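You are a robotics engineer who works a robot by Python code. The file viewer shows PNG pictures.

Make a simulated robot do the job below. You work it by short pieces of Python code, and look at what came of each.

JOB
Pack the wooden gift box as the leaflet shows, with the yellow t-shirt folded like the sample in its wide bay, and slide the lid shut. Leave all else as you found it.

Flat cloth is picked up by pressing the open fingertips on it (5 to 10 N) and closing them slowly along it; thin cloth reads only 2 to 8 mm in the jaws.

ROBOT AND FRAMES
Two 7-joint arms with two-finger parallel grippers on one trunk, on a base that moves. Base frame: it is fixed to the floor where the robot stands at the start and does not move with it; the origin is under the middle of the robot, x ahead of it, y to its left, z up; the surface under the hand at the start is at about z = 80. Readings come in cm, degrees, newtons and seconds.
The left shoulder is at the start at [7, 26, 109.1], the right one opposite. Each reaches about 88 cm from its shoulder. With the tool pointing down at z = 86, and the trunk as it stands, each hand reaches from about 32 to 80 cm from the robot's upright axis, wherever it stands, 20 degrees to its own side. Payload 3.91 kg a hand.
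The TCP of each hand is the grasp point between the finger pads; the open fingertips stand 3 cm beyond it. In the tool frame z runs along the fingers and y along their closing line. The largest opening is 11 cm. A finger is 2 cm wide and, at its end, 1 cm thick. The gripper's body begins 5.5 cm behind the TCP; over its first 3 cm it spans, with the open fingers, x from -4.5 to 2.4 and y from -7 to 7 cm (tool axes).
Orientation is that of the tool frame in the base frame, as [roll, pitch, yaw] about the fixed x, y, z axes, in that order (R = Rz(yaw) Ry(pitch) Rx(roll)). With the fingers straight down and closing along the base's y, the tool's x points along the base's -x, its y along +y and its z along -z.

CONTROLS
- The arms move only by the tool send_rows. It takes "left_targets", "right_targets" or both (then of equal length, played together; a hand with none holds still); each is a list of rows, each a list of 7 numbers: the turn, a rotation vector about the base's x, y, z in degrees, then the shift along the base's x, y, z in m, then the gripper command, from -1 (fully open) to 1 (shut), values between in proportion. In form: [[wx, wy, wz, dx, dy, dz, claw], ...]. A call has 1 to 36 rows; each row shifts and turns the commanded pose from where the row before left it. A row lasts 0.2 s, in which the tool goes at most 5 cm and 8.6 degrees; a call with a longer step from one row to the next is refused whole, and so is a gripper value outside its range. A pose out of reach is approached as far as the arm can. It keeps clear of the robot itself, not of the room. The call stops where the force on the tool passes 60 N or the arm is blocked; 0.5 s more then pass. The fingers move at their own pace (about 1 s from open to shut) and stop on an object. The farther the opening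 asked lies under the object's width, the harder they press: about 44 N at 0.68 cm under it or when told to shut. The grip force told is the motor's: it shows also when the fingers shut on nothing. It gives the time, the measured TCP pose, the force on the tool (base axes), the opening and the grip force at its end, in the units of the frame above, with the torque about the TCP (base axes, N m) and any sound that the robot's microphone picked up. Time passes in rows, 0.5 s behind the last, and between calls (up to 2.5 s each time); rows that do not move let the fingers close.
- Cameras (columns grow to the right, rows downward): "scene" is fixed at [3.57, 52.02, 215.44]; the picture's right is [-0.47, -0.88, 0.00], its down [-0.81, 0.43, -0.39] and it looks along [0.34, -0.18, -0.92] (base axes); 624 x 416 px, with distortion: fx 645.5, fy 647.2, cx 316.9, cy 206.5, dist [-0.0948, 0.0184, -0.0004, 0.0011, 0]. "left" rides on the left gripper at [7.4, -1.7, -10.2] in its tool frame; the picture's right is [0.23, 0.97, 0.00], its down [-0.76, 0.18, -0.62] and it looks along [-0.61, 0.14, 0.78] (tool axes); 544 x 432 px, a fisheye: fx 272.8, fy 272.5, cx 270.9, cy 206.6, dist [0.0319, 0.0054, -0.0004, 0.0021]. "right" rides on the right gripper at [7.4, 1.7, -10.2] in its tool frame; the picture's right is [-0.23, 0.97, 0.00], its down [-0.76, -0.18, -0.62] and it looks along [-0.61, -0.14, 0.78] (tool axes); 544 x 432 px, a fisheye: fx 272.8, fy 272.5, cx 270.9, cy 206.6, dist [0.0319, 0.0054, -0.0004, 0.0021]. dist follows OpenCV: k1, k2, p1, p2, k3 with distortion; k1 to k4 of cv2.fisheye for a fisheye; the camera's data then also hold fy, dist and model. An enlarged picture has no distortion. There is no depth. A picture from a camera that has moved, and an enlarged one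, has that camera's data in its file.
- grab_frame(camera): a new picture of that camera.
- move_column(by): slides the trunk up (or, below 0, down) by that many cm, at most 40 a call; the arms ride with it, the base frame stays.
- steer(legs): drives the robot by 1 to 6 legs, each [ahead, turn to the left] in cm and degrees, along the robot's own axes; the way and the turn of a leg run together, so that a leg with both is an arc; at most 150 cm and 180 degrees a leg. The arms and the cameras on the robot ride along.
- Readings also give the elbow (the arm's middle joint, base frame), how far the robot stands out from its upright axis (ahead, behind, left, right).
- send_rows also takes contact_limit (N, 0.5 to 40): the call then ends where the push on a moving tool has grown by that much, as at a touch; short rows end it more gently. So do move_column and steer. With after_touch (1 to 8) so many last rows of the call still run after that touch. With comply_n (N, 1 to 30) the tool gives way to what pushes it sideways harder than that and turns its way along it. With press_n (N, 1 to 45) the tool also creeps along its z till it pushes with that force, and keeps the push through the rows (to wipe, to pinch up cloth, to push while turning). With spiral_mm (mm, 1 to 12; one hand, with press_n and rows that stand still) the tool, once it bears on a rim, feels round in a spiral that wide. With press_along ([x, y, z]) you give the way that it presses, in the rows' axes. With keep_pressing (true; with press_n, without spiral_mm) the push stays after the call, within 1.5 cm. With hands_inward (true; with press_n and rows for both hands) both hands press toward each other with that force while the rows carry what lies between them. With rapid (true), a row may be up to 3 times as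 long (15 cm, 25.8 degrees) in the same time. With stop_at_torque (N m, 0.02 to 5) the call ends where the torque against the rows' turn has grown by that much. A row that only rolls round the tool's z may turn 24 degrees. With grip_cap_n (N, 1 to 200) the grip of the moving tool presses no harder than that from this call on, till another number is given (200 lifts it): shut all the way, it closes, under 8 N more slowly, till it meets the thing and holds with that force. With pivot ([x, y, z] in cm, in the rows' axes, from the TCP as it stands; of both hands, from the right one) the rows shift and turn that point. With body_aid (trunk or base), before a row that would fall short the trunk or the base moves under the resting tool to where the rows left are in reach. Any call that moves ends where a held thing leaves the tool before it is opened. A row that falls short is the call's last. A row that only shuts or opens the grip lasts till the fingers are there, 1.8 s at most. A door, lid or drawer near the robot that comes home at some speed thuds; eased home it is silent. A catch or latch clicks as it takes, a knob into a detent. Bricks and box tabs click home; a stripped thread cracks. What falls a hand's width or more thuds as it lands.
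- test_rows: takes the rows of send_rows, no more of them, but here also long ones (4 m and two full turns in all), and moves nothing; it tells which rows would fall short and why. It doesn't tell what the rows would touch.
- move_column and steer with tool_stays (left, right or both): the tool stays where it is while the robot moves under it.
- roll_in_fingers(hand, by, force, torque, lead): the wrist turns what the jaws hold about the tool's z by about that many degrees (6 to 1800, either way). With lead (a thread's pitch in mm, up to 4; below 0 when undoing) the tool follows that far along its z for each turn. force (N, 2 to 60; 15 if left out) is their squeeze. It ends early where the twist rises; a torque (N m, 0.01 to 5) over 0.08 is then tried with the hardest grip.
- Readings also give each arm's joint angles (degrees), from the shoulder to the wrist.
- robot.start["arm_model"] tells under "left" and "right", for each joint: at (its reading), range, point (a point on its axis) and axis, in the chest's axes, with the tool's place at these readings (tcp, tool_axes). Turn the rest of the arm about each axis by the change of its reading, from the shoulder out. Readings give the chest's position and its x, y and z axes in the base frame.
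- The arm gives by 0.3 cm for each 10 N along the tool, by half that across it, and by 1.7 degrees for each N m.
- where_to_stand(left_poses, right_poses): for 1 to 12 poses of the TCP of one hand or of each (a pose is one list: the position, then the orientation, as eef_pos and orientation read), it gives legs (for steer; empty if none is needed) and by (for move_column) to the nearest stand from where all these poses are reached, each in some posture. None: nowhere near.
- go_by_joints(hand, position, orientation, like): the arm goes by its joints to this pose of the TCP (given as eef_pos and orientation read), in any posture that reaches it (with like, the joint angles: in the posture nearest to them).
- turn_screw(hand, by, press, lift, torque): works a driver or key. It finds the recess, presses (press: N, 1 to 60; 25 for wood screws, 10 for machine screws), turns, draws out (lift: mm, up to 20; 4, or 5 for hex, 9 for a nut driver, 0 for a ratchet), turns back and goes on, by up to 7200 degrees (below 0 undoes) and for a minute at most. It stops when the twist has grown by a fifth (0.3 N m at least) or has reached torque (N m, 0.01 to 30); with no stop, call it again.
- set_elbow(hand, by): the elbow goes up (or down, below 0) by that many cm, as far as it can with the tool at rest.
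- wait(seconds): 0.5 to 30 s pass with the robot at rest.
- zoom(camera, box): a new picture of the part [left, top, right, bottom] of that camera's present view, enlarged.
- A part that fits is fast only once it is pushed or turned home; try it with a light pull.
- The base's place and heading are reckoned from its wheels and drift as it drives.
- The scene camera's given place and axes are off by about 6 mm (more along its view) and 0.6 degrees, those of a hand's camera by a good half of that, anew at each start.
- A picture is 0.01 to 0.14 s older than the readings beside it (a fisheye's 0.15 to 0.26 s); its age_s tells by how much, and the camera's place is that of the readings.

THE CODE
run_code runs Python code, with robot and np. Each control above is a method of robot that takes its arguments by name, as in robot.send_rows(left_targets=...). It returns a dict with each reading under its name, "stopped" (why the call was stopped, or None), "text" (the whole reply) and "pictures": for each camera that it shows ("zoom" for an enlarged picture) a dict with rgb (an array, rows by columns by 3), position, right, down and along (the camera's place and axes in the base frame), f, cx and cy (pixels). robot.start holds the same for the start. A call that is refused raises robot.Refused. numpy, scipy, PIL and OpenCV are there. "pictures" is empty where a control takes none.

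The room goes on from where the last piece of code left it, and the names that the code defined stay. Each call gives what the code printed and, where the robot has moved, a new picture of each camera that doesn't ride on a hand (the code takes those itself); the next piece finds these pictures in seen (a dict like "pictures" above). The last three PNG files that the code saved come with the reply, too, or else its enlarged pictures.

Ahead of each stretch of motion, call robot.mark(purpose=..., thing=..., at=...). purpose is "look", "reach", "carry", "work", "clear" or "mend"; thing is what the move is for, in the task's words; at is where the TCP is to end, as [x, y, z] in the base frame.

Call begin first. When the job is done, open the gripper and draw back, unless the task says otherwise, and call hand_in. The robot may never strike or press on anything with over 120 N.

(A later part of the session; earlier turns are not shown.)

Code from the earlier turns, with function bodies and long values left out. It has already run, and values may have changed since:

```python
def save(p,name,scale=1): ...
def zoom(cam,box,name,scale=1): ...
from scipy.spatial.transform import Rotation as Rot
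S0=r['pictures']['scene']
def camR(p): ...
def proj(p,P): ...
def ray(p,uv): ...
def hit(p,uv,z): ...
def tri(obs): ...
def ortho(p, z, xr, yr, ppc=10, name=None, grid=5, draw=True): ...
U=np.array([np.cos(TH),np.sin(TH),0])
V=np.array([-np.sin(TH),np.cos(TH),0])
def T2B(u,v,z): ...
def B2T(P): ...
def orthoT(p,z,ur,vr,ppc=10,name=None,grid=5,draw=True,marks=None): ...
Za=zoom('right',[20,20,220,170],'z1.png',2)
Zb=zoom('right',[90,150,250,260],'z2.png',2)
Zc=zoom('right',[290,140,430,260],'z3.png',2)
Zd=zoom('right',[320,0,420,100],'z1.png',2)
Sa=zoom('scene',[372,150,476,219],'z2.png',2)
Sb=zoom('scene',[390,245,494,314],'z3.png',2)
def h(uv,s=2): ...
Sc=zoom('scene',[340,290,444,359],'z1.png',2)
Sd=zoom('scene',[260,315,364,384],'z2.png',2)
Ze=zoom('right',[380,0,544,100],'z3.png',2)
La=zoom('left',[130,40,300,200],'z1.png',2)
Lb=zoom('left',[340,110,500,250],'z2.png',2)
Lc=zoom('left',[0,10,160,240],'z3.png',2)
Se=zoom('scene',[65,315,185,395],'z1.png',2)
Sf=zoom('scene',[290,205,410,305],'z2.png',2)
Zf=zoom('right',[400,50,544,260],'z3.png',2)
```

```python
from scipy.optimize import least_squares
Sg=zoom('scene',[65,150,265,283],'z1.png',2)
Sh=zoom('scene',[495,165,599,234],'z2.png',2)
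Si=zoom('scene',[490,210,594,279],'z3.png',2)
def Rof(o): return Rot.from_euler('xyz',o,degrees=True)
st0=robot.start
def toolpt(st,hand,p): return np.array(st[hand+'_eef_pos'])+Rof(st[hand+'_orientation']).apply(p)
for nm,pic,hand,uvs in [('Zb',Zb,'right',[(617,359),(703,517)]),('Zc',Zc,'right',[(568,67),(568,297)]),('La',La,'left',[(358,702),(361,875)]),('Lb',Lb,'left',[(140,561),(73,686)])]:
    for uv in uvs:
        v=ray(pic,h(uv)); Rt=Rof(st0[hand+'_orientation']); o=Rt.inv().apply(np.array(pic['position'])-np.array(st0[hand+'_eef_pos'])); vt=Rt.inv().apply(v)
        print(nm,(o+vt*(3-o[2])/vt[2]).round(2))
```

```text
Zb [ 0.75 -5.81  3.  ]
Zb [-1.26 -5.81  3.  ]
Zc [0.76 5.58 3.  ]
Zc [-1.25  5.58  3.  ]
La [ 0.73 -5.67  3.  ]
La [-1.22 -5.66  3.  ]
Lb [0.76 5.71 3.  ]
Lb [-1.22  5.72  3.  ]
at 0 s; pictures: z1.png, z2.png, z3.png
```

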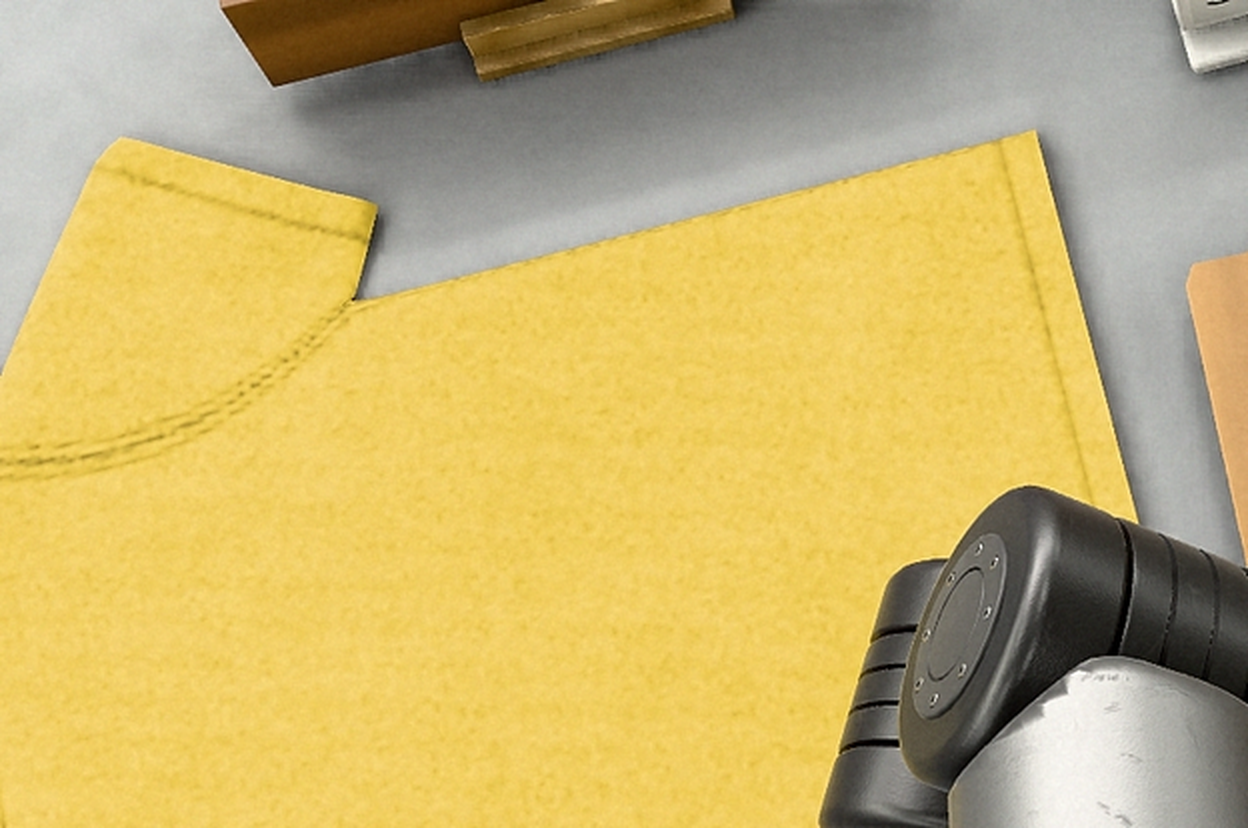

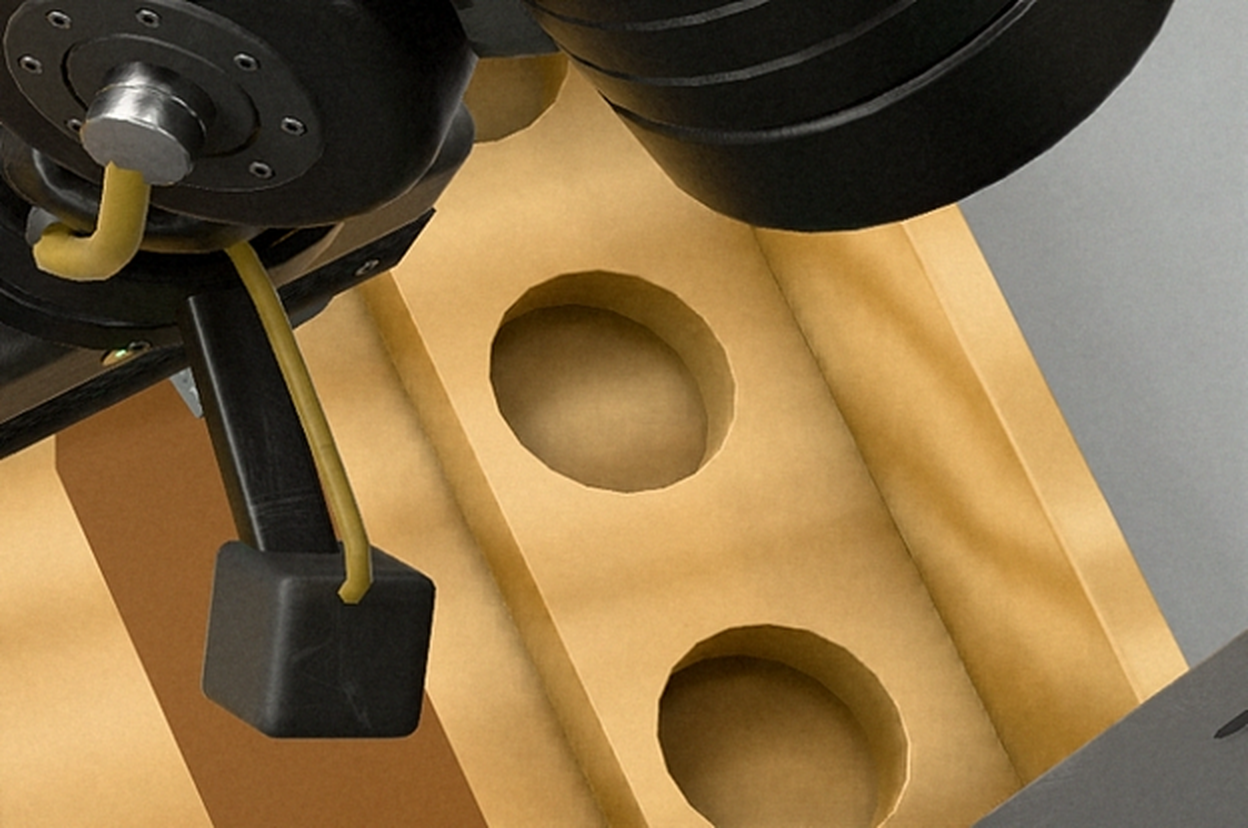

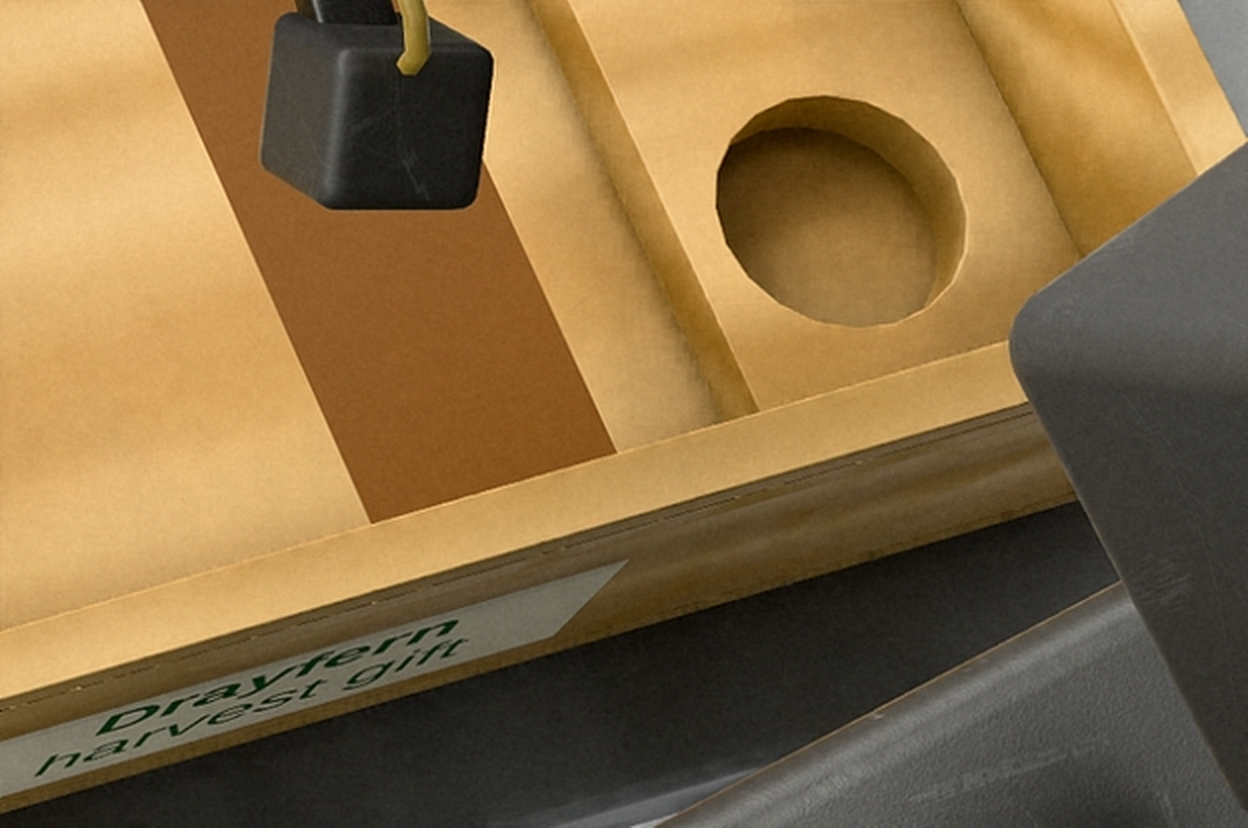

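```python
OBS=[]  # (cam, pic, uv, name, stand)
def ob(cam,pic,uv,name,s=2,stand=0): OBS.append((cam,pic,h(uv,s),name,stand))
ob('scene',Sa,(146,238),'bFLo');ob('right',Zc,(482,759),'bFLo');ob('left',Lc,(213,954),'bFLo')
ob('scene',Sa,(226,279),'bFLi');ob('right',Zc,(434,717),'bFLi')
ob('scene',Sb,(449,510),'bNLo');ob('right',Zd,(680,290),'bNLo')
ob('scene',Sb,(487,425),'bNLi');ob('right',Zd,(560,423),'bNLi')
ob('scene',Sb,(376,648),'bNLb');ob('left',Lc,(103,213),'bNLb')
ob('scene',Sc,(901,512),'lidNR');ob('right',Ze,(166,548),'lidNR')
ob('scene',Sd,(384,568),'lidNL');ob('left',Lc,(954,486),'lidNL')
ob('scene',Sf,(400,123),'D');ob('right',Zf,(193,726),'D');ob('left',Lc,(603,921),'D')
ob('scene',Sf,(560,741),'n');ob('right',Zf,(421,278),'n');ob('left',Lc,(589,618),'n')
ob('scene',Se,(850,236),'shNpit');ob('left',Lb,(318,577),'shNpit')
ob('scene',Se,(952,372),'shNs1');ob('left',Lb,(365,463),'shNs1')
ob('scene',Se,(571,766),'shNs2');ob('left',Lb,(795,405),'shNs2')
ob('scene',Sg,(354,300),'shFpit');ob('right',Zf,(762,948),'shFpit')
ob('scene',Sg,(378,203),'shFs1');ob('right',Zf,(698,990),'shFs1')
ob('scene',Sg,(122,137),'shFs2');ob('right',Zf,(770,1040),'shFs2')
ob('scene',Sh,(613,381),'w2');ob('right',Za,(723,828),'w2')
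ob('scene',Si,(843,211),'w1');ob('right',Za,(631,633),'w1')
ob('scene',Sh,(55,470),'shoulderL');ob('right',Zb,(692,137),'shoulderL')
ob('left',La,(638,522),'shNhem');ob('scene',Sg,(1036,129),'shFhem')
TIPS=[('right',Zb,(617,359),1,-1),('right',Zb,(703,517),-1,-1),('right',Zc,(568,67),1,1),('right',Zc,(568,297),-1,1),('left',La,(358,702),1,-1),('left',La,(361,875),-1,-1),('left',Lb,(140,561),1,1),('left',Lb,(73,686),-1,1)]
SAMEZ=[(['bFLo','bFLi','bNLo','bNLi'],0.03),(['lidNR','lidNL','D','n'],0.05),(['shNpit','shNs1','shNs2','shFpit','shFs1','shFs2','shNhem','shFhem'],0.2),(['w1','w2'],0.05)]
ZPRI={'bNLb':(80,0.4),'shNpit':(80.3,0.4)}
CAL={c:np.zeros(6) for c in ['scene','left','right']}
STAND={0:np.zeros(3)}
def fix(cam,p,cal=None,stand=0,stands=None):
    cal=(cal or CAL)[cam]; R=camR(p); q=dict(p)
    R2=Rot.from_rotvec(cal[:3],degrees=True).as_matrix()@R
    pos=np.array(p['position'])+R.T@cal[3:]
    if cam!='scene' and stand!=0:
        s=(stands or STAND)[stand]; Rs=Rot.from_rotvec([0,0,s[2]],degrees=True).as_matrix()
        pos=Rs@pos+np.array([s[0],s[1],0]); R2=R2@Rs.T
    q['right'],q['down'],q['along']=R2; q['position']=pos
    return q
def bundle(extra=None,verbose=True):
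    global CAL,PTS,STAND
    names=sorted({o[3] for o in OBS}); X0=[]
    for n in names:
        oo=[(fix(o[0],o[1],stand=o[4]),o[2]) for o in OBS if o[3]==n]
        X0.append(PTS[n] if n in PTS else (tri(oo)[0] if len(oo)>1 else hit(oo[0][0],oo[0][1],80.5)))
    sk=[k for k in STAND if k!=0]
    x0=np.concatenate([CAL['scene'],CAL['left'],CAL['right'],[0.97,2.6]]+[STAND[k] for k in sk]+[np.ravel(X0)])
    n0=20+3*len(sk)
    def unpack(x):
        cal={'scene':x[:6],'left':x[6:12],'right':x[12:18]}; stands={0:np.zeros(3)}
        for i,k in enumerate(sk): stands[k]=x[20+3*i:23+3*i]
        return cal,stands,dict(zip(names,x[n0:].reshape(-1,3)))
    def f(x):
        cal,stands,P=unpack(x); r=[]
        for cam,p,uv,n,s in OBS:
            q=fix(cam,p,cal,s,stands); d=np.linalg.norm(P[n]-q['position'])
            r+=list((proj(q,P[n])[0]-uv)/p['f']*d/0.05)
        for cam,p,uv,sx,sy in TIPS:
            q=fix(cam,p,cal); r+=list((proj(q,toolpt(st0,cam,[sx*x[18],sy*5.505,x[19]]))[0]-h(uv))/p['f']*15/0.04)
        r+=list(x[:3]/0.4)+list(x[3:6]/np.array([0.4,0.4,0.7]))
        for k in (6,12): r+=list(x[k:k+3]/0.25)+list(x[k+3:k+6]/0.2)
        for k in sk: r+=list(stands[k]/np.array([3,3,3]))
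        for g,s in SAMEZ:
            zz=np.array([P[n][2] for n in g]); r+=list((zz-zz.mean())/s)
        for n,(z,s) in ZPRI.items(): r.append((P[n][2]-z)/s)
        if extra: r+=list(extra(P))
        return np.array(r)
    sol=least_squares(f,x0,loss='soft_l1',f_scale=2); CAL,STAND,PTS=unpack(sol.x)
    if verbose:
        print('cost',sol.cost,'tip',sol.x[18:20].round(2)); 
        for c in CAL: print(c,CAL[c].round(2))
        for k in sk: print('stand',k,STAND[k].round(2))
        rr=f(sol.x)
        for n in names: print(n,PTS[n].round(2),B2T(PTS[n]).round(2),[round(float(np.hypot(*rr[2*i:2*i+2]))*0.05,2) for i,o in enumerate(OBS) if o[3]==n])
PTS={}
bundle()
```

```text
cost 16.728326677214937 tip [0.96 2.6 ]
scene [-0.14  0.28  1.08 -0.23 -0.37  0.09]
left [ 0.16  0.44 -0.07  0.15 -0.04  0.01]
right [-0.05 -0.13  0.    0.02 -0.02  0.02]
D [50.78 26.57 82.72] [45.21 35.22 82.72] [0.04, 0.02, 0.02]
bFLi [51.58  9.63 89.3 ] [49.02 18.69 89.3 ] [0.01, 0.01]
bFLo [53.   10.56 89.3 ] [50.26 19.86 89.3 ] [0.05, 0.02, 0.01]
bNLb [25.73 15.43 80.24] [22.56 19.78 80.24] [0.06, 0.02]
bNLi [26.73 14.25 89.31] [23.75 18.8  89.31] [0.03, 0.02]
bNLo [25.74 15.58 89.3 ] [22.54 19.93 89.3 ] [0.0, 0.0]
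lidNL [25.79 46.4  82.71] [17.08 50.27 82.71] [0.0, 0.0]
lidNR [19.69 20.76 82.67] [15.66 23.94 82.67] [0.06, 0.03]
n [33.76 30.58 82.73] [27.75 36.12 82.73] [0.03, 0.08, 0.08]
shFhem [72.47 39.72 80.35] [64.2  52.04 80.35] [0.0]
shFpit [77.53 65.38 80.19] [64.59 78.19 80.19] [0.05, 0.03]
shFs1 [80.66 63.22 80.48] [68.05 76.63 80.48] [0.06, 0.03]
shFs2 [87.75 70.96 80.35] [73.65 85.51 80.35] [0.03, 0.02]
shNhem [39.83 45.9  80.35] [30.98 52.28 80.35] [0.0]
shNpit [44.45 71.69 80.21] [30.92 78.48 80.21] [0.02, 0.03]
shNs1 [40.79 70.78 80.46] [27.48 76.94 80.46] [0.03, 0.03]
shNs2 [36.82 80.63 80.42] [21.81 85.91 80.42] [0.02, 0.02]
shoulderL [ 36.53 -11.37  81.53] [37.97 -4.66 81.53] [0.04, 0.04]
w1 [ 25.25 -20.22  82.52] [ 28.46 -15.38  82.52] [0.05, 0.03]
w2 [ 32.96 -21.6   82.51] [ 36.29 -15.36  82.51] [0.03, 0.03]
at 0 s; pictures: none, as the robot has not moved
```

```python
def zoomAt(cam,P,half,name=None,scale=2):
    g=robot.grab_frame(camera=cam)['pictures'][cam]
    uv=proj(g,P)[0]; Hh,Ww=g['rgb'].shape[:2]
    hy=half*(2/3 if cam=='scene' else 1)
    b=[int(np.clip(uv[0]-half,0,Ww-2*half)),int(np.clip(uv[1]-hy,0,Hh-2*hy))]; b+=[int(b[0]+2*half),int(b[1]+2*hy)]
    p=robot.zoom(camera=cam,box=b)['pictures']['zoom']
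    if name: save(p,name,scale)
    return p
Zg=zoomAt('right',T2B(24,-7,86),35,'z1.png')
Zh=zoomAt('right',T2B(49,-2,84),35,'z2.png')
Sj=zoom('scene',[445,130,549,199],'z3.png',2)
```

```text
at 0 s; pictures: z1.png, z2.png, z3.png
```

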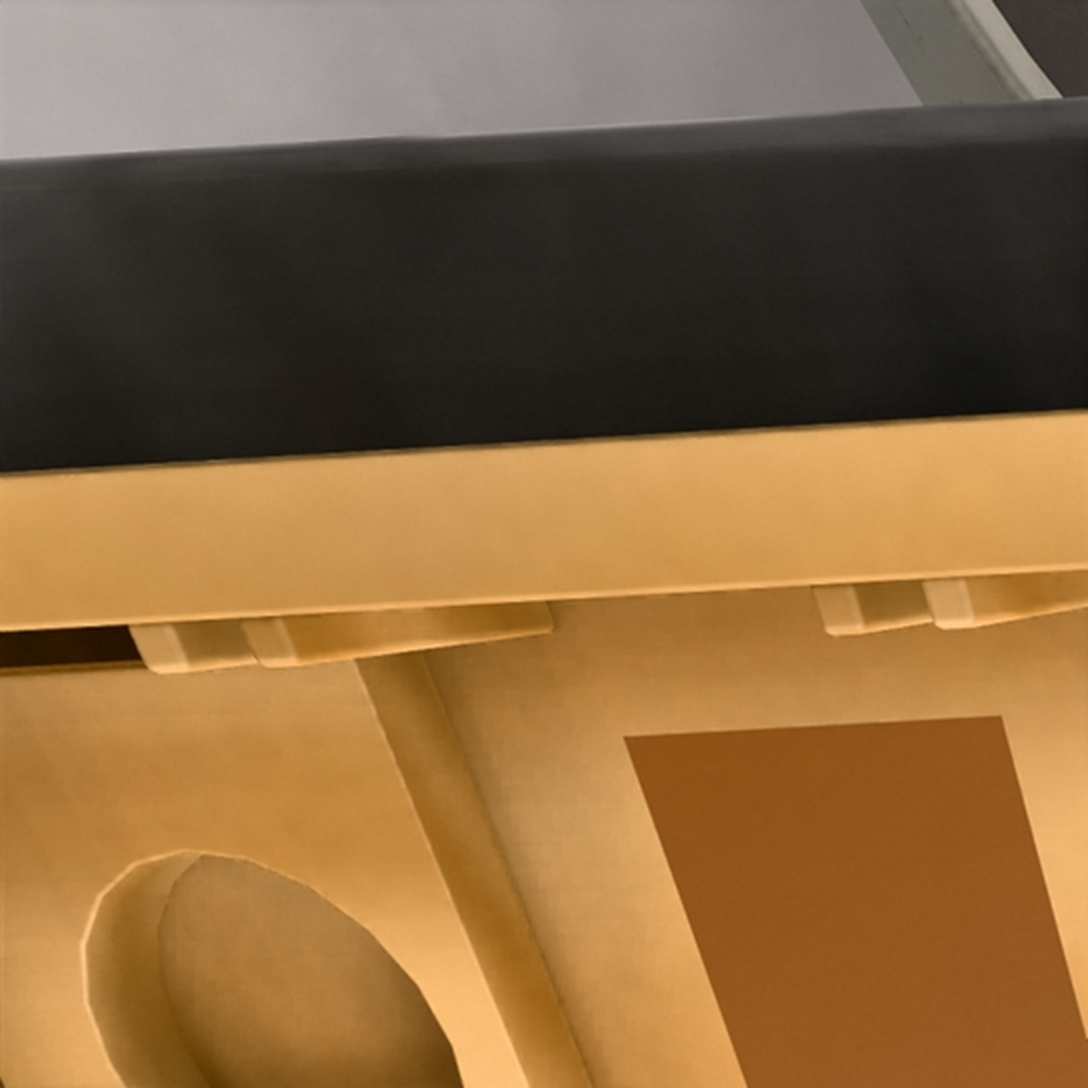

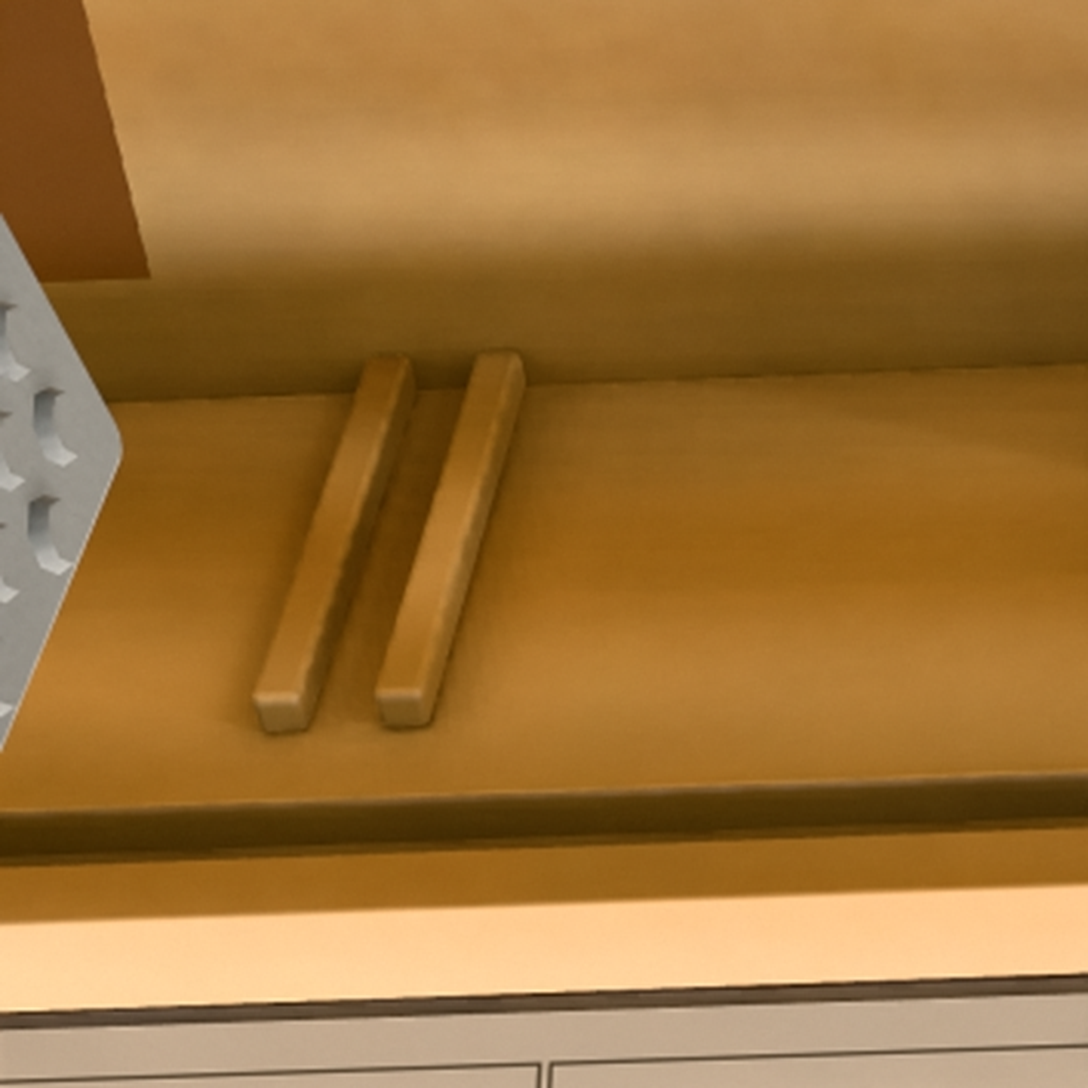

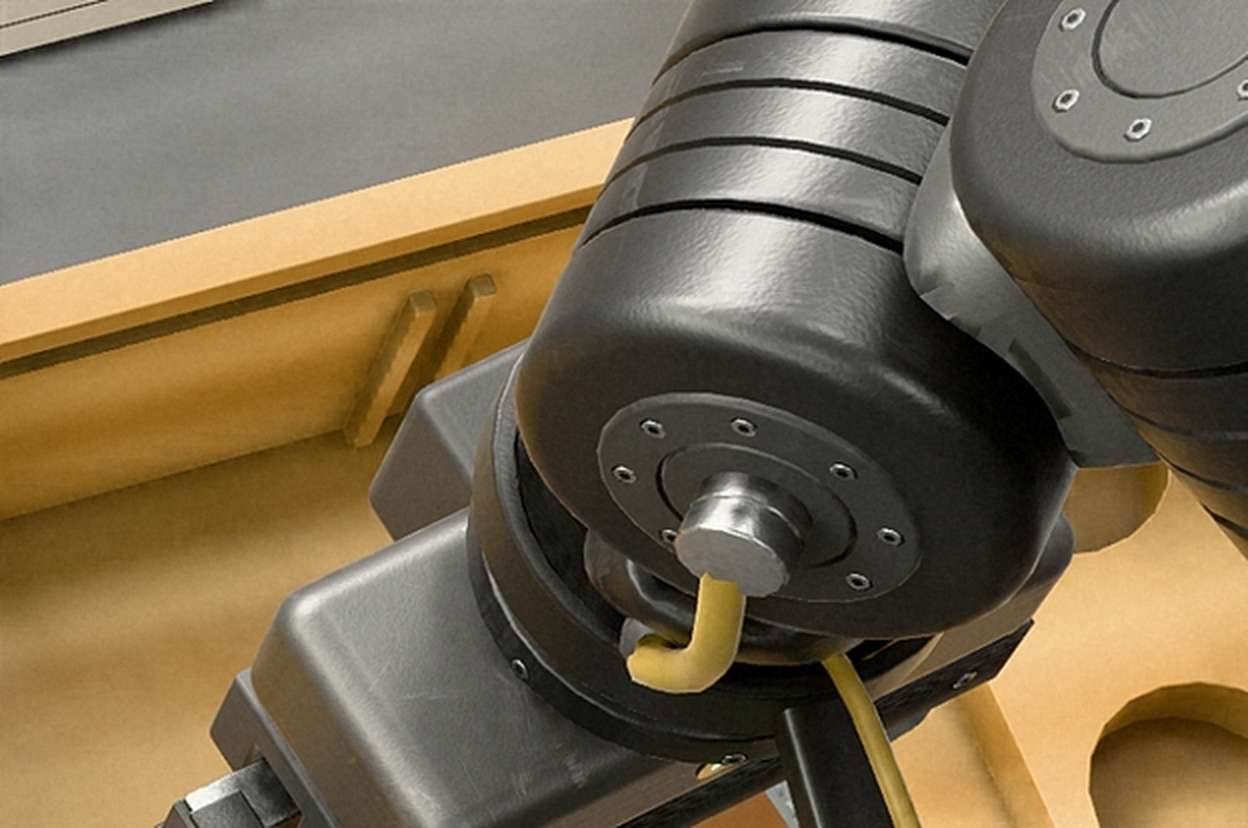

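```python
def hitU(p,uv,u):
    v=ray(p,uv); o=np.array(p['position'],float); return o+v*(u-o@U)/(v@U)
def hitV(p,uv,u):
    v=ray(p,uv); o=np.array(p['position'],float); return o+v*(u-o@V)/(v@V)
def F(cam,p,stand=0): return fix(cam,p,stand=stand)
zh=F('right',Zh); zg=F('right',Zg); sj=F('scene',Sj); za=F('right',Za); zb=F('right',Zb)
for a,b in [((405,710),(422,302)),((283,714),(484,285))]:
    X,res=tri([(zh,h(a)),(sj,h(b))]); print('rib top',B2T(X).round(2),res)
print('far wall: floor, groove lo, groove hi, top',[B2T(hitU(zh,h(uv),49.02)).round(2) for uv in [(700,378),(700,786),(700,843),(700,897)]])
print('far ribs wall edge',[B2T(hitU(zh,h(uv),49.02)).round(2) for uv in [(262,730),(305,728),(385,725),(430,724)]])
for zt in (86.0,86.2):
  print('near ribs',[B2T(hit(zg,h(uv),zt)).round(2) for uv in [(150,670),(189,669),(263,666),(298,665),(829,634),(866,633),(938,628),(976,626)]])
print('silhouette',[B2T(hit(zg,h(uv),81.2)).round(2) for uv in [(624,737),(1002,716)]],B2T(hit(zh,h((150,278)),81.2)).round(2))
print('right end', [B2T(hit(za,h(uv),89.3)).round(2) for uv in [(232,449),(266,502)]],[B2T(hit(zb,h(uv),89.3)).round(2) for uv in [(144,716),(165,750)]])
print('right end low', [B2T(hitU(zb,h(uv),49.02)).round(2) for uv in [(176,668),(130,674),(272,530)]])
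print('w3',B2T(hit(zb,h((339,391)),82.5)).round(2),'w2',B2T(hit(zb,h((205,104)),82.5)).round(2))
print('table right edge',[B2T(hit(za,h(uv),80.2)).round(2) for uv in [(85,822),(338,1087)]],'near edge',[B2T(hit(za,h(uv),80.2)).round(2) for uv in [(5,352),(900,297)]])
Sk=zoom('scene',[92,97,212,177],'z1.png',2)
Sl=zoom('scene',[180,60,300,140],'z2.png',2)
Sm=zoom('scene',[235,85,365,172],'z3.png',2)
```

```text
rib top [48.73 -2.94 86.83] [0. 0.]
rib top [48.73 -4.19 86.83] [0.03 0.03]
far wall: floor, groove lo, groove hi, top [array([49.02, -0.86, 80.99]), array([49.02,  0.09, 87.8 ]), array([49.02,  0.2 , 88.63]), array([49.02,  0.31, 89.38])]
far ribs wall edge [array([49.02, -4.47, 86.71]), array([49.02, -4.03, 86.7 ]), array([49.02, -3.23, 86.71]), array([49.02, -2.77, 86.72])]
near ribs [array([ 24.13, -12.41,  86.  ]), array([ 24.14, -11.96,  86.  ]), array([ 24.15, -11.12,  86.  ]), array([ 24.16, -10.72,  86.  ]), array([24.17, -4.67, 86.  ]), array([24.18, -4.26, 86.  ]), array([24.18, -3.44, 86.  ]), array([24.18, -3.01, 86.  ])]
near ribs [array([ 24.12, -12.27,  86.2 ]), array([ 24.13, -11.83,  86.2 ]), array([ 24.15, -11.  ,  86.2 ]), array([ 24.16, -10.6 ,  86.2 ]), array([24.17, -4.59, 86.2 ]), array([24.18, -4.18, 86.2 ]), array([24.17, -3.37, 86.2 ]), array([24.17, -2.94, 86.2 ])]
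silhouette [array([25.27, -9.78, 81.2 ]), array([25.29, -4.74, 81.2 ])] [47.25 -6.52 81.2 ]
right end [array([ 22.46, -19.29,  89.3 ]), array([ 23.65, -19.32,  89.3 ])] [array([ 49.07, -19.28,  89.3 ]), array([ 50.27, -19.32,  89.3 ])]
right end low [array([ 49.02, -19.34,  87.59]), array([ 49.02, -20.46,  87.76]), array([ 49.02, -19.62,  81.76])]
w3 [ 44.06 -15.34  82.5 ] w2 [ 36.25 -15.34  82.5 ]
table right edge [array([ 35.36, -46.88,  80.2 ]), array([ 51.83, -47.23,  80.2 ])] near edge [array([ 19.28, -33.91,  80.2 ]), array([19.39, -2.76, 80.2 ])]
at 0 s; pictures: z1.png, z2.png, z3.png
```

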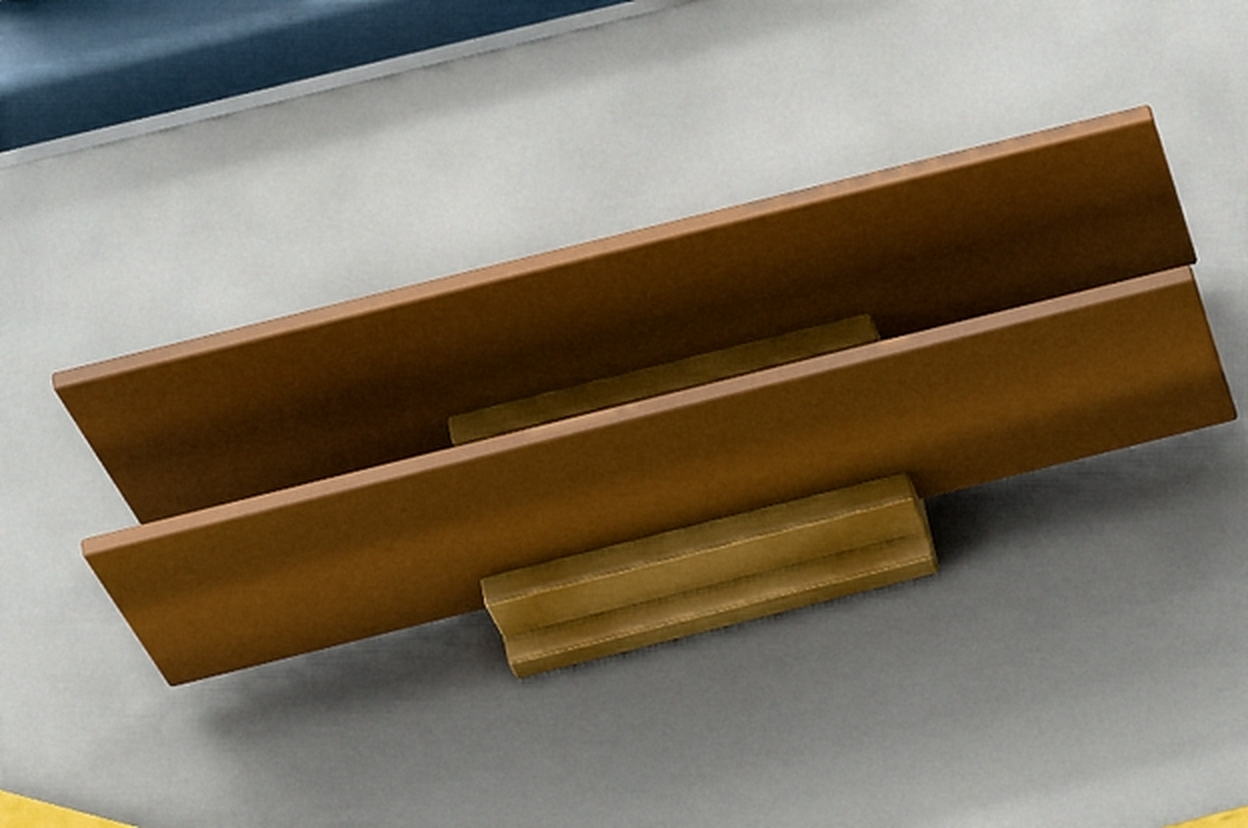

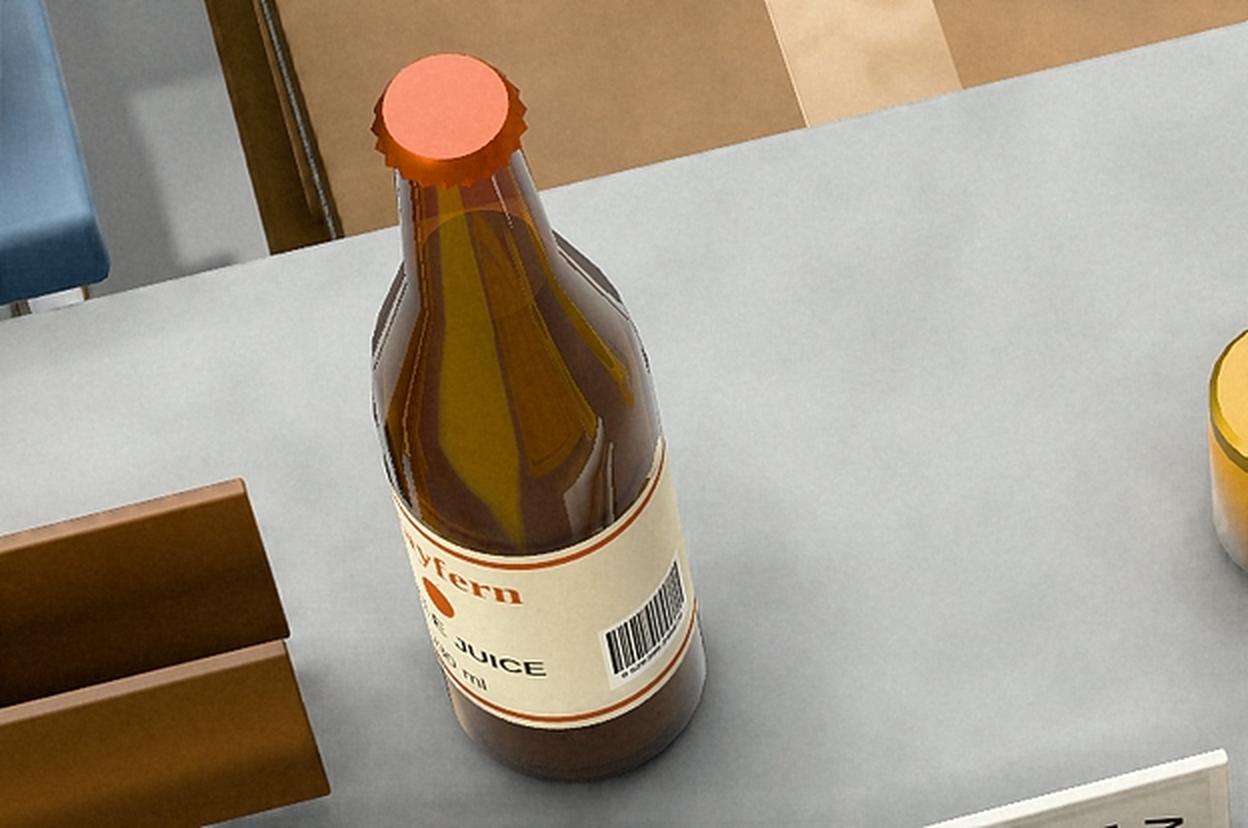

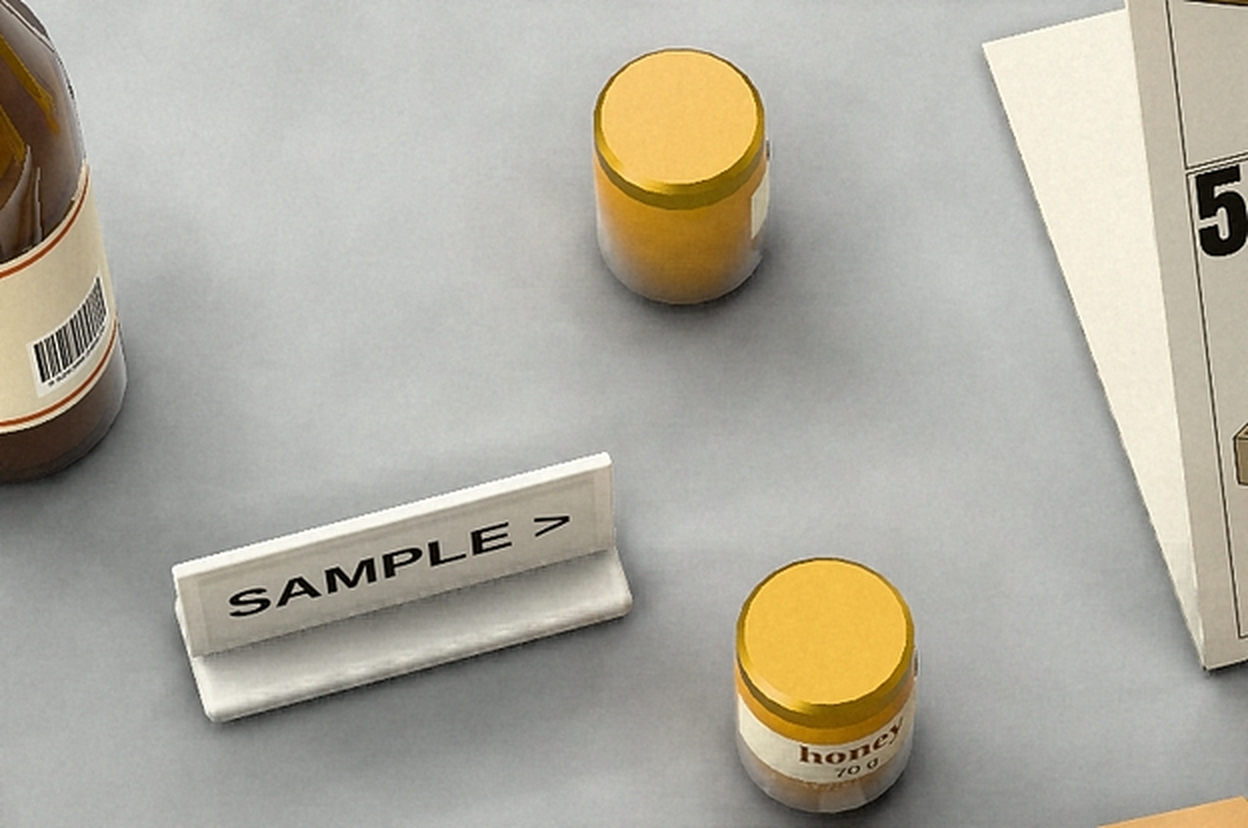

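```python
sk=F('scene',Sk); sl=F('scene',Sl); sm=F('scene',Sm); s0=F('scene',S0)
def vert(p,uvb,uvt,zb):
    B=hit(p,uvb,zb); v=ray(p,uvt); o=np.array(p['position'])
    t=((B-o)[:2]@v[:2])/(v[:2]@v[:2]); Tp=o+v*t
    return B2T(B).round(2),B2T(Tp).round(2)
print('near ribs',[B2T(hit(zg,h(uv),86.75)).round(2) for uv in [(150,670),(189,669),(263,666),(298,665),(829,634),(866,633),(938,628),(976,626)]])
print('div near L',vert(sk,h((172,686)),h((84,556)),81.0)); print('div near R',vert(sk,h((1237,418)),h((1192,279)),81.0))
print('div far R',vert(sk,h((1196,262)),h((1152,119)),81.0))
print('tops',[B2T(hit(sk,h(uv),87.3)).round(2) for uv in [(81,543),(84,556),(1189,266),(1192,279),(52,376),(55,388),(1148,106),(1152,119)]])
print('rack',vert(sk,h((520,679)),h((486,600)),80.1),B2T(hit(sk,h((938,570)),80.1)).round(2))
# bottle
print('bottle',[B2T(hit(sl,h(uv),80.3)).round(2) for uv in [(600,780),(455,715),(706,655)]], vert(sl,h((581,680)),h((446,106)),80.1))
print('jarA',[B2T(hit(sm,h(uv),80.2)).round(2) for uv in [(684,304),(597,232),(769,232)]],vert(sm,h((683,232)),h((680,116)),80.1))
print('jarB',[B2T(hit(sm,h(uv),80.2)).round(2) for uv in [(822,813),(736,738),(912,738)]],vert(sm,h((824,737)),h((826,632)),80.1))
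print('sign',B2T(hit(sm,h((215,722)),80.1)).round(2),B2T(hit(sm,h((632,614)),80.1)).round(2),vert(sm,h((192,657)),h((173,575)),80.8))
print('leaflet', B2T(hit(sm,h((1208,670)),80.1)).round(2),B2T(hit(sm,h((983,43)),80.1)).round(2),B2T(hit(s0,(519,113),80.1)).round(2))
print('leaflet top', [B2T(hitV(s0,(347,7),20.1)).round(2)])
print('jarC',[B2T(hit(za,h(uv),80.2)).round(2) for uv in [(188,765),(85,680),(140,735)]])
Zi=zoomAt('right',T2B(30,-40,83),30,'z1.png')
ortho_=orthoT(s0,80.2,(0,95),(-55,115),8,'o1.png',10)
```

```text
near ribs [array([ 24.11, -11.91,  86.75]), array([ 24.12, -11.48,  86.75]), array([ 24.13, -10.65,  86.75]), array([ 24.14, -10.27,  86.75]), array([24.15, -4.36, 86.75]), array([24.16, -3.96, 86.75]), array([24.15, -3.16, 86.75]), array([24.16, -2.74, 86.75])]
div near L (array([73.79, 79.48, 81.  ]), array([73.78, 79.52, 87.38]))
div near R (array([73.75, 54.46, 81.  ]), array([73.75, 54.52, 87.41]))
div far R (array([78.13, 54.46, 81.  ]), array([78.13, 54.48, 87.36]))
tops [array([74.17, 79.55, 87.3 ]), array([73.83, 79.53, 87.3 ]), array([74.17, 54.51, 87.3 ]), array([73.82, 54.52, 87.3 ]), array([78.56, 79.51, 87.3 ]), array([78.23, 79.5 , 87.3 ]), array([78.53, 54.49, 87.3 ]), array([78.17, 54.48, 87.3 ])]
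rack (array([72.23, 71.91, 80.1 ]), array([72.28, 71.74, 83.85])) [72.3  62.06 80.1 ]
bottle [array([72.73, 48.35, 80.3 ]), array([75.38, 51.21, 80.3 ]), array([75.29, 45.16, 80.3 ])] (array([75.58, 48.14, 80.1 ]), array([ 75.59,  48.26, 103.21]))
jarA [array([73.08, 31.06, 80.2 ]), array([75.77, 32.61, 80.2 ]), array([74.52, 28.38, 80.2 ])] (array([75.2 , 30.48, 80.1 ]), array([75.2 , 30.48, 85.55]))
jarB [array([58.21, 31.82, 80.2 ]), array([60.79, 33.27, 80.2 ]), array([59.57, 29.09, 80.2 ])] (array([60.26, 31.15, 80.1 ]), array([60.25, 31.15, 85.64]))
sign [64.91 45.53 80.1 ] [64.91 34.78 80.1 ] (array([66.46, 45.66, 80.8 ]), array([66.47, 45.75, 85.08]))
leaflet [59.35 21.44 80.1 ] [78.5  21.39 80.1 ] [ 59.61 -19.46  80.1 ]
leaflet top [array([ 79.24,  20.1 , 109.25])]
jarC [array([ 33.05, -39.74,  80.2 ]), array([ 29.41, -41.02,  80.2 ]), array([ 31.69, -40.72,  80.2 ])]
at 0 s; pictures: z1.png, o1.png
```

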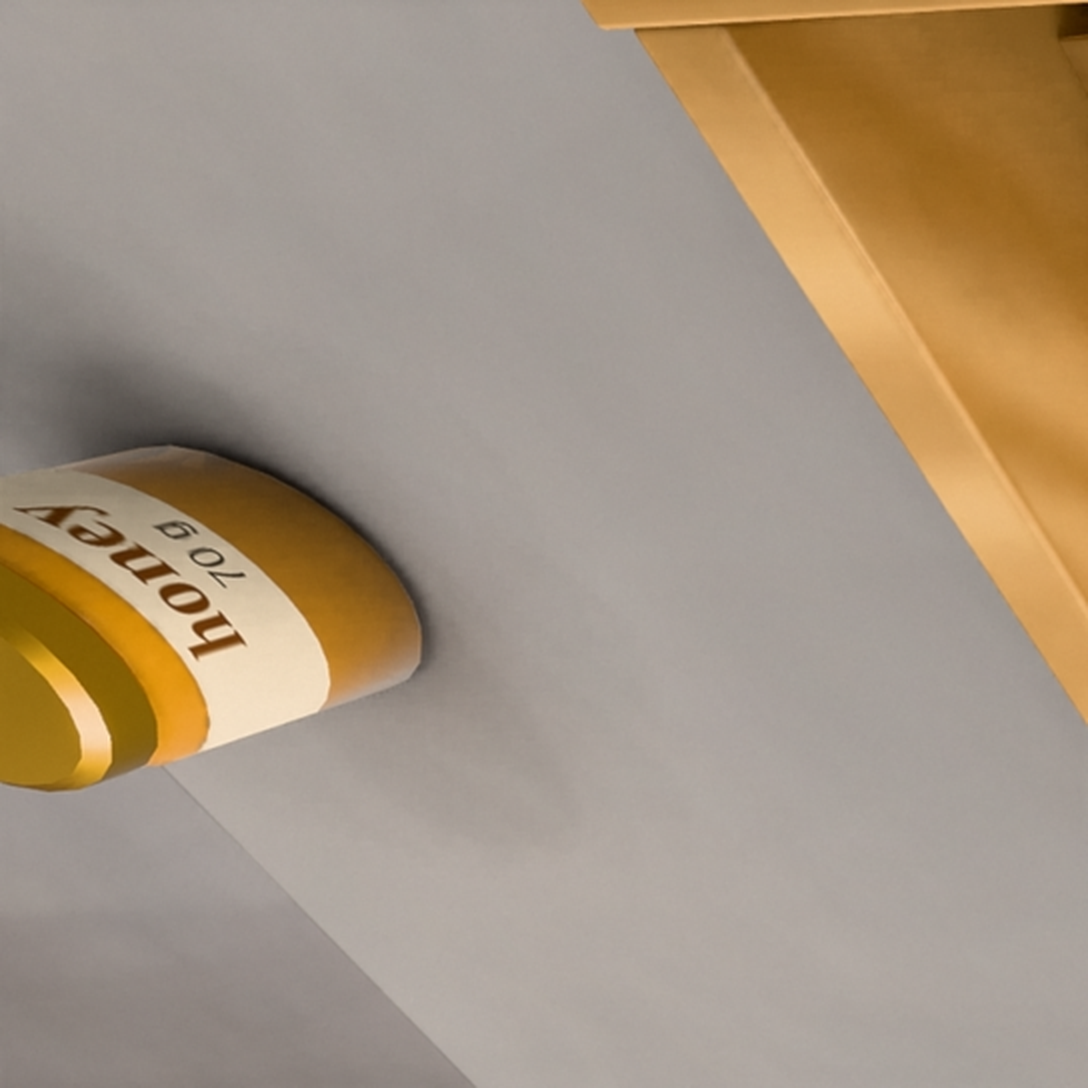

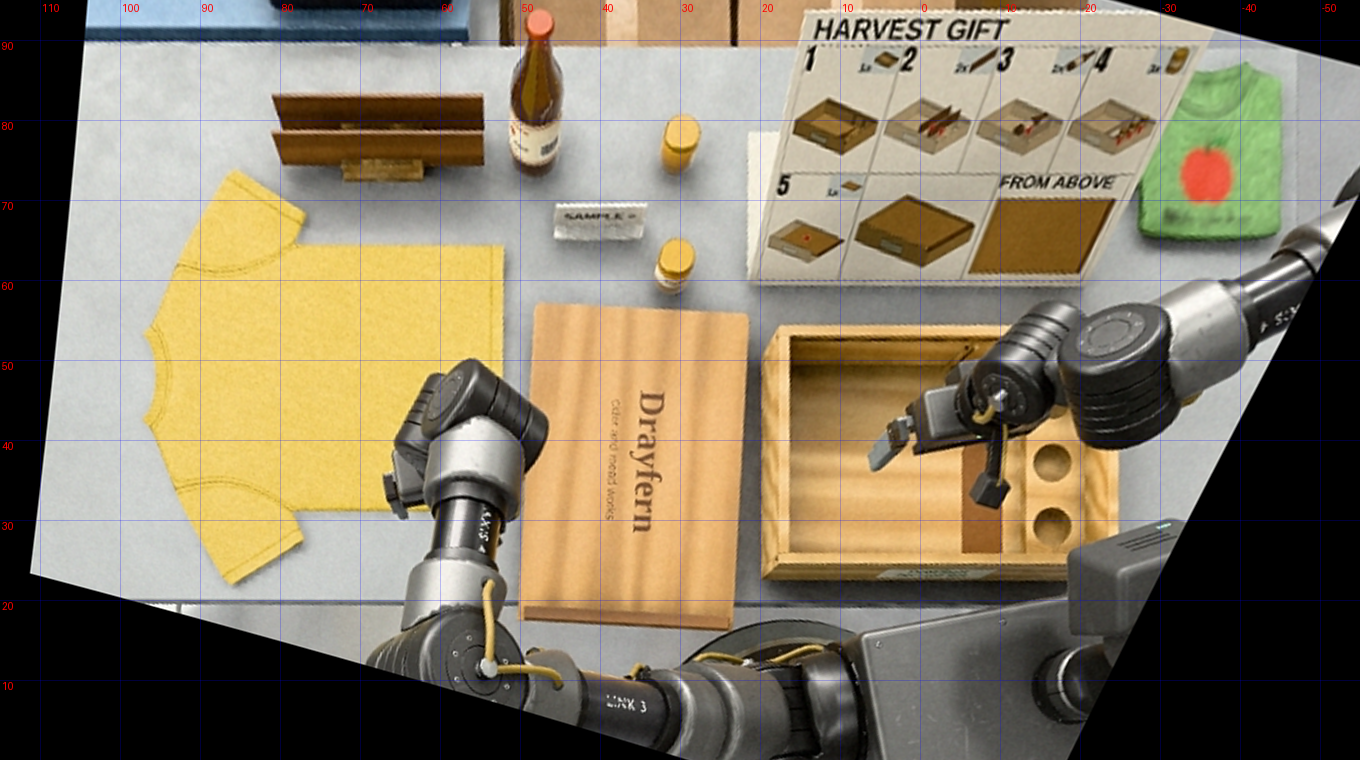

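```python
AM=robot.start['arm_model']
def rotm(a,t):
    a=a/np.linalg.norm(a); K=np.array([[0,-a[2],a[1]],[a[2],0,-a[0]],[-a[1],a[0],0]]); return np.eye(3)+np.sin(t)*K+(1-np.cos(t))*K@K
_AM={hd:dict(at=np.array(AM[hd]['at']),ax=np.array(AM[hd]['axis']),pt=np.array(AM[hd]['point']),rg=np.array(AM[hd]['range']),tcp=np.array(AM[hd]['tcp']),R=Rot.from_matrix(np.array(AM[hd]['tool_axes']).T).as_matrix()) for hd in ('left','right')}
def fk(hd,q):
    m=_AM[hd]; R=np.eye(3); t=np.zeros(3); pts=[]; axs=[]
    for i in range(7):
        pts.append(R@m['pt'][i]+t); axs.append(R@m['ax'][i])
        Ri=rotm(m['ax'][i],np.radians(q[i]-m['at'][i])); t=t+R@(m['pt'][i]-Ri@m['pt'][i]); R=R@Ri
    return R@m['tcp']+t,R@m['R'],np.array(pts),np.array(axs)
for hd in ('left','right'):
    p,R,pts,axs=fk(hd,np.zeros(7)); print(hd,p.round(1),R.round(2).tolist()); print(pts.round(1).tolist()); print(axs.round(2).tolist())
zoom('scene',[330,200,624,416],'z1.png',2)
zoom('left',[0,0,120,120],'z2.png',2)
zoom('right',[130,0,400,60],'z3.png',2)
```

```text
left [  7.   26.  -87.8] [[-1.0, -0.0, 0.0], [-0.0, 1.0, 0.0], [-0.0, 0.0, -1.0]]
[[7.0, 18.8, 0.0], [7.0, 26.0, 0.0], [7.0, 26.0, -11.3], [10.1, 26.0, -37.8], [7.0, 26.0, -61.0], [7.0, 26.0, -68.8], [7.0, 26.0, -74.3]]
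[[0.0, -1.0, -0.0], [1.0, -0.0, 0.0], [-0.0, -0.0, 1.0], [0.0, -1.0, -0.0], [1.0, 0.0, 0.0], [0.0, -1.0, -0.0], [-0.0, -0.0, 1.0]]
right [  7.  -26.  -87.8] [[-1.0, -0.0, 0.0], [-0.0, 1.0, 0.0], [-0.0, 0.0, -1.0]]
[[7.0, -18.8, 0.0], [7.0, -26.0, -0.0], [7.0, -26.0, -11.4], [10.1, -26.0, -37.8], [7.0, -26.0, -61.1], [7.0, -26.0, -68.8], [7.0, -26.0, -74.3]]
[[0.0, -1.0, -0.0], [-1.0, 0.0, -0.0], [0.0, 0.0, -1.0], [0.0, -1.0, -0.0], [-1.0, 0.0, -0.0], [-0.0, -1.0, -0.0], [0.0, 0.0, -1.0]]
at 0 s; pictures: z1.png, z2.png, z3.png
```

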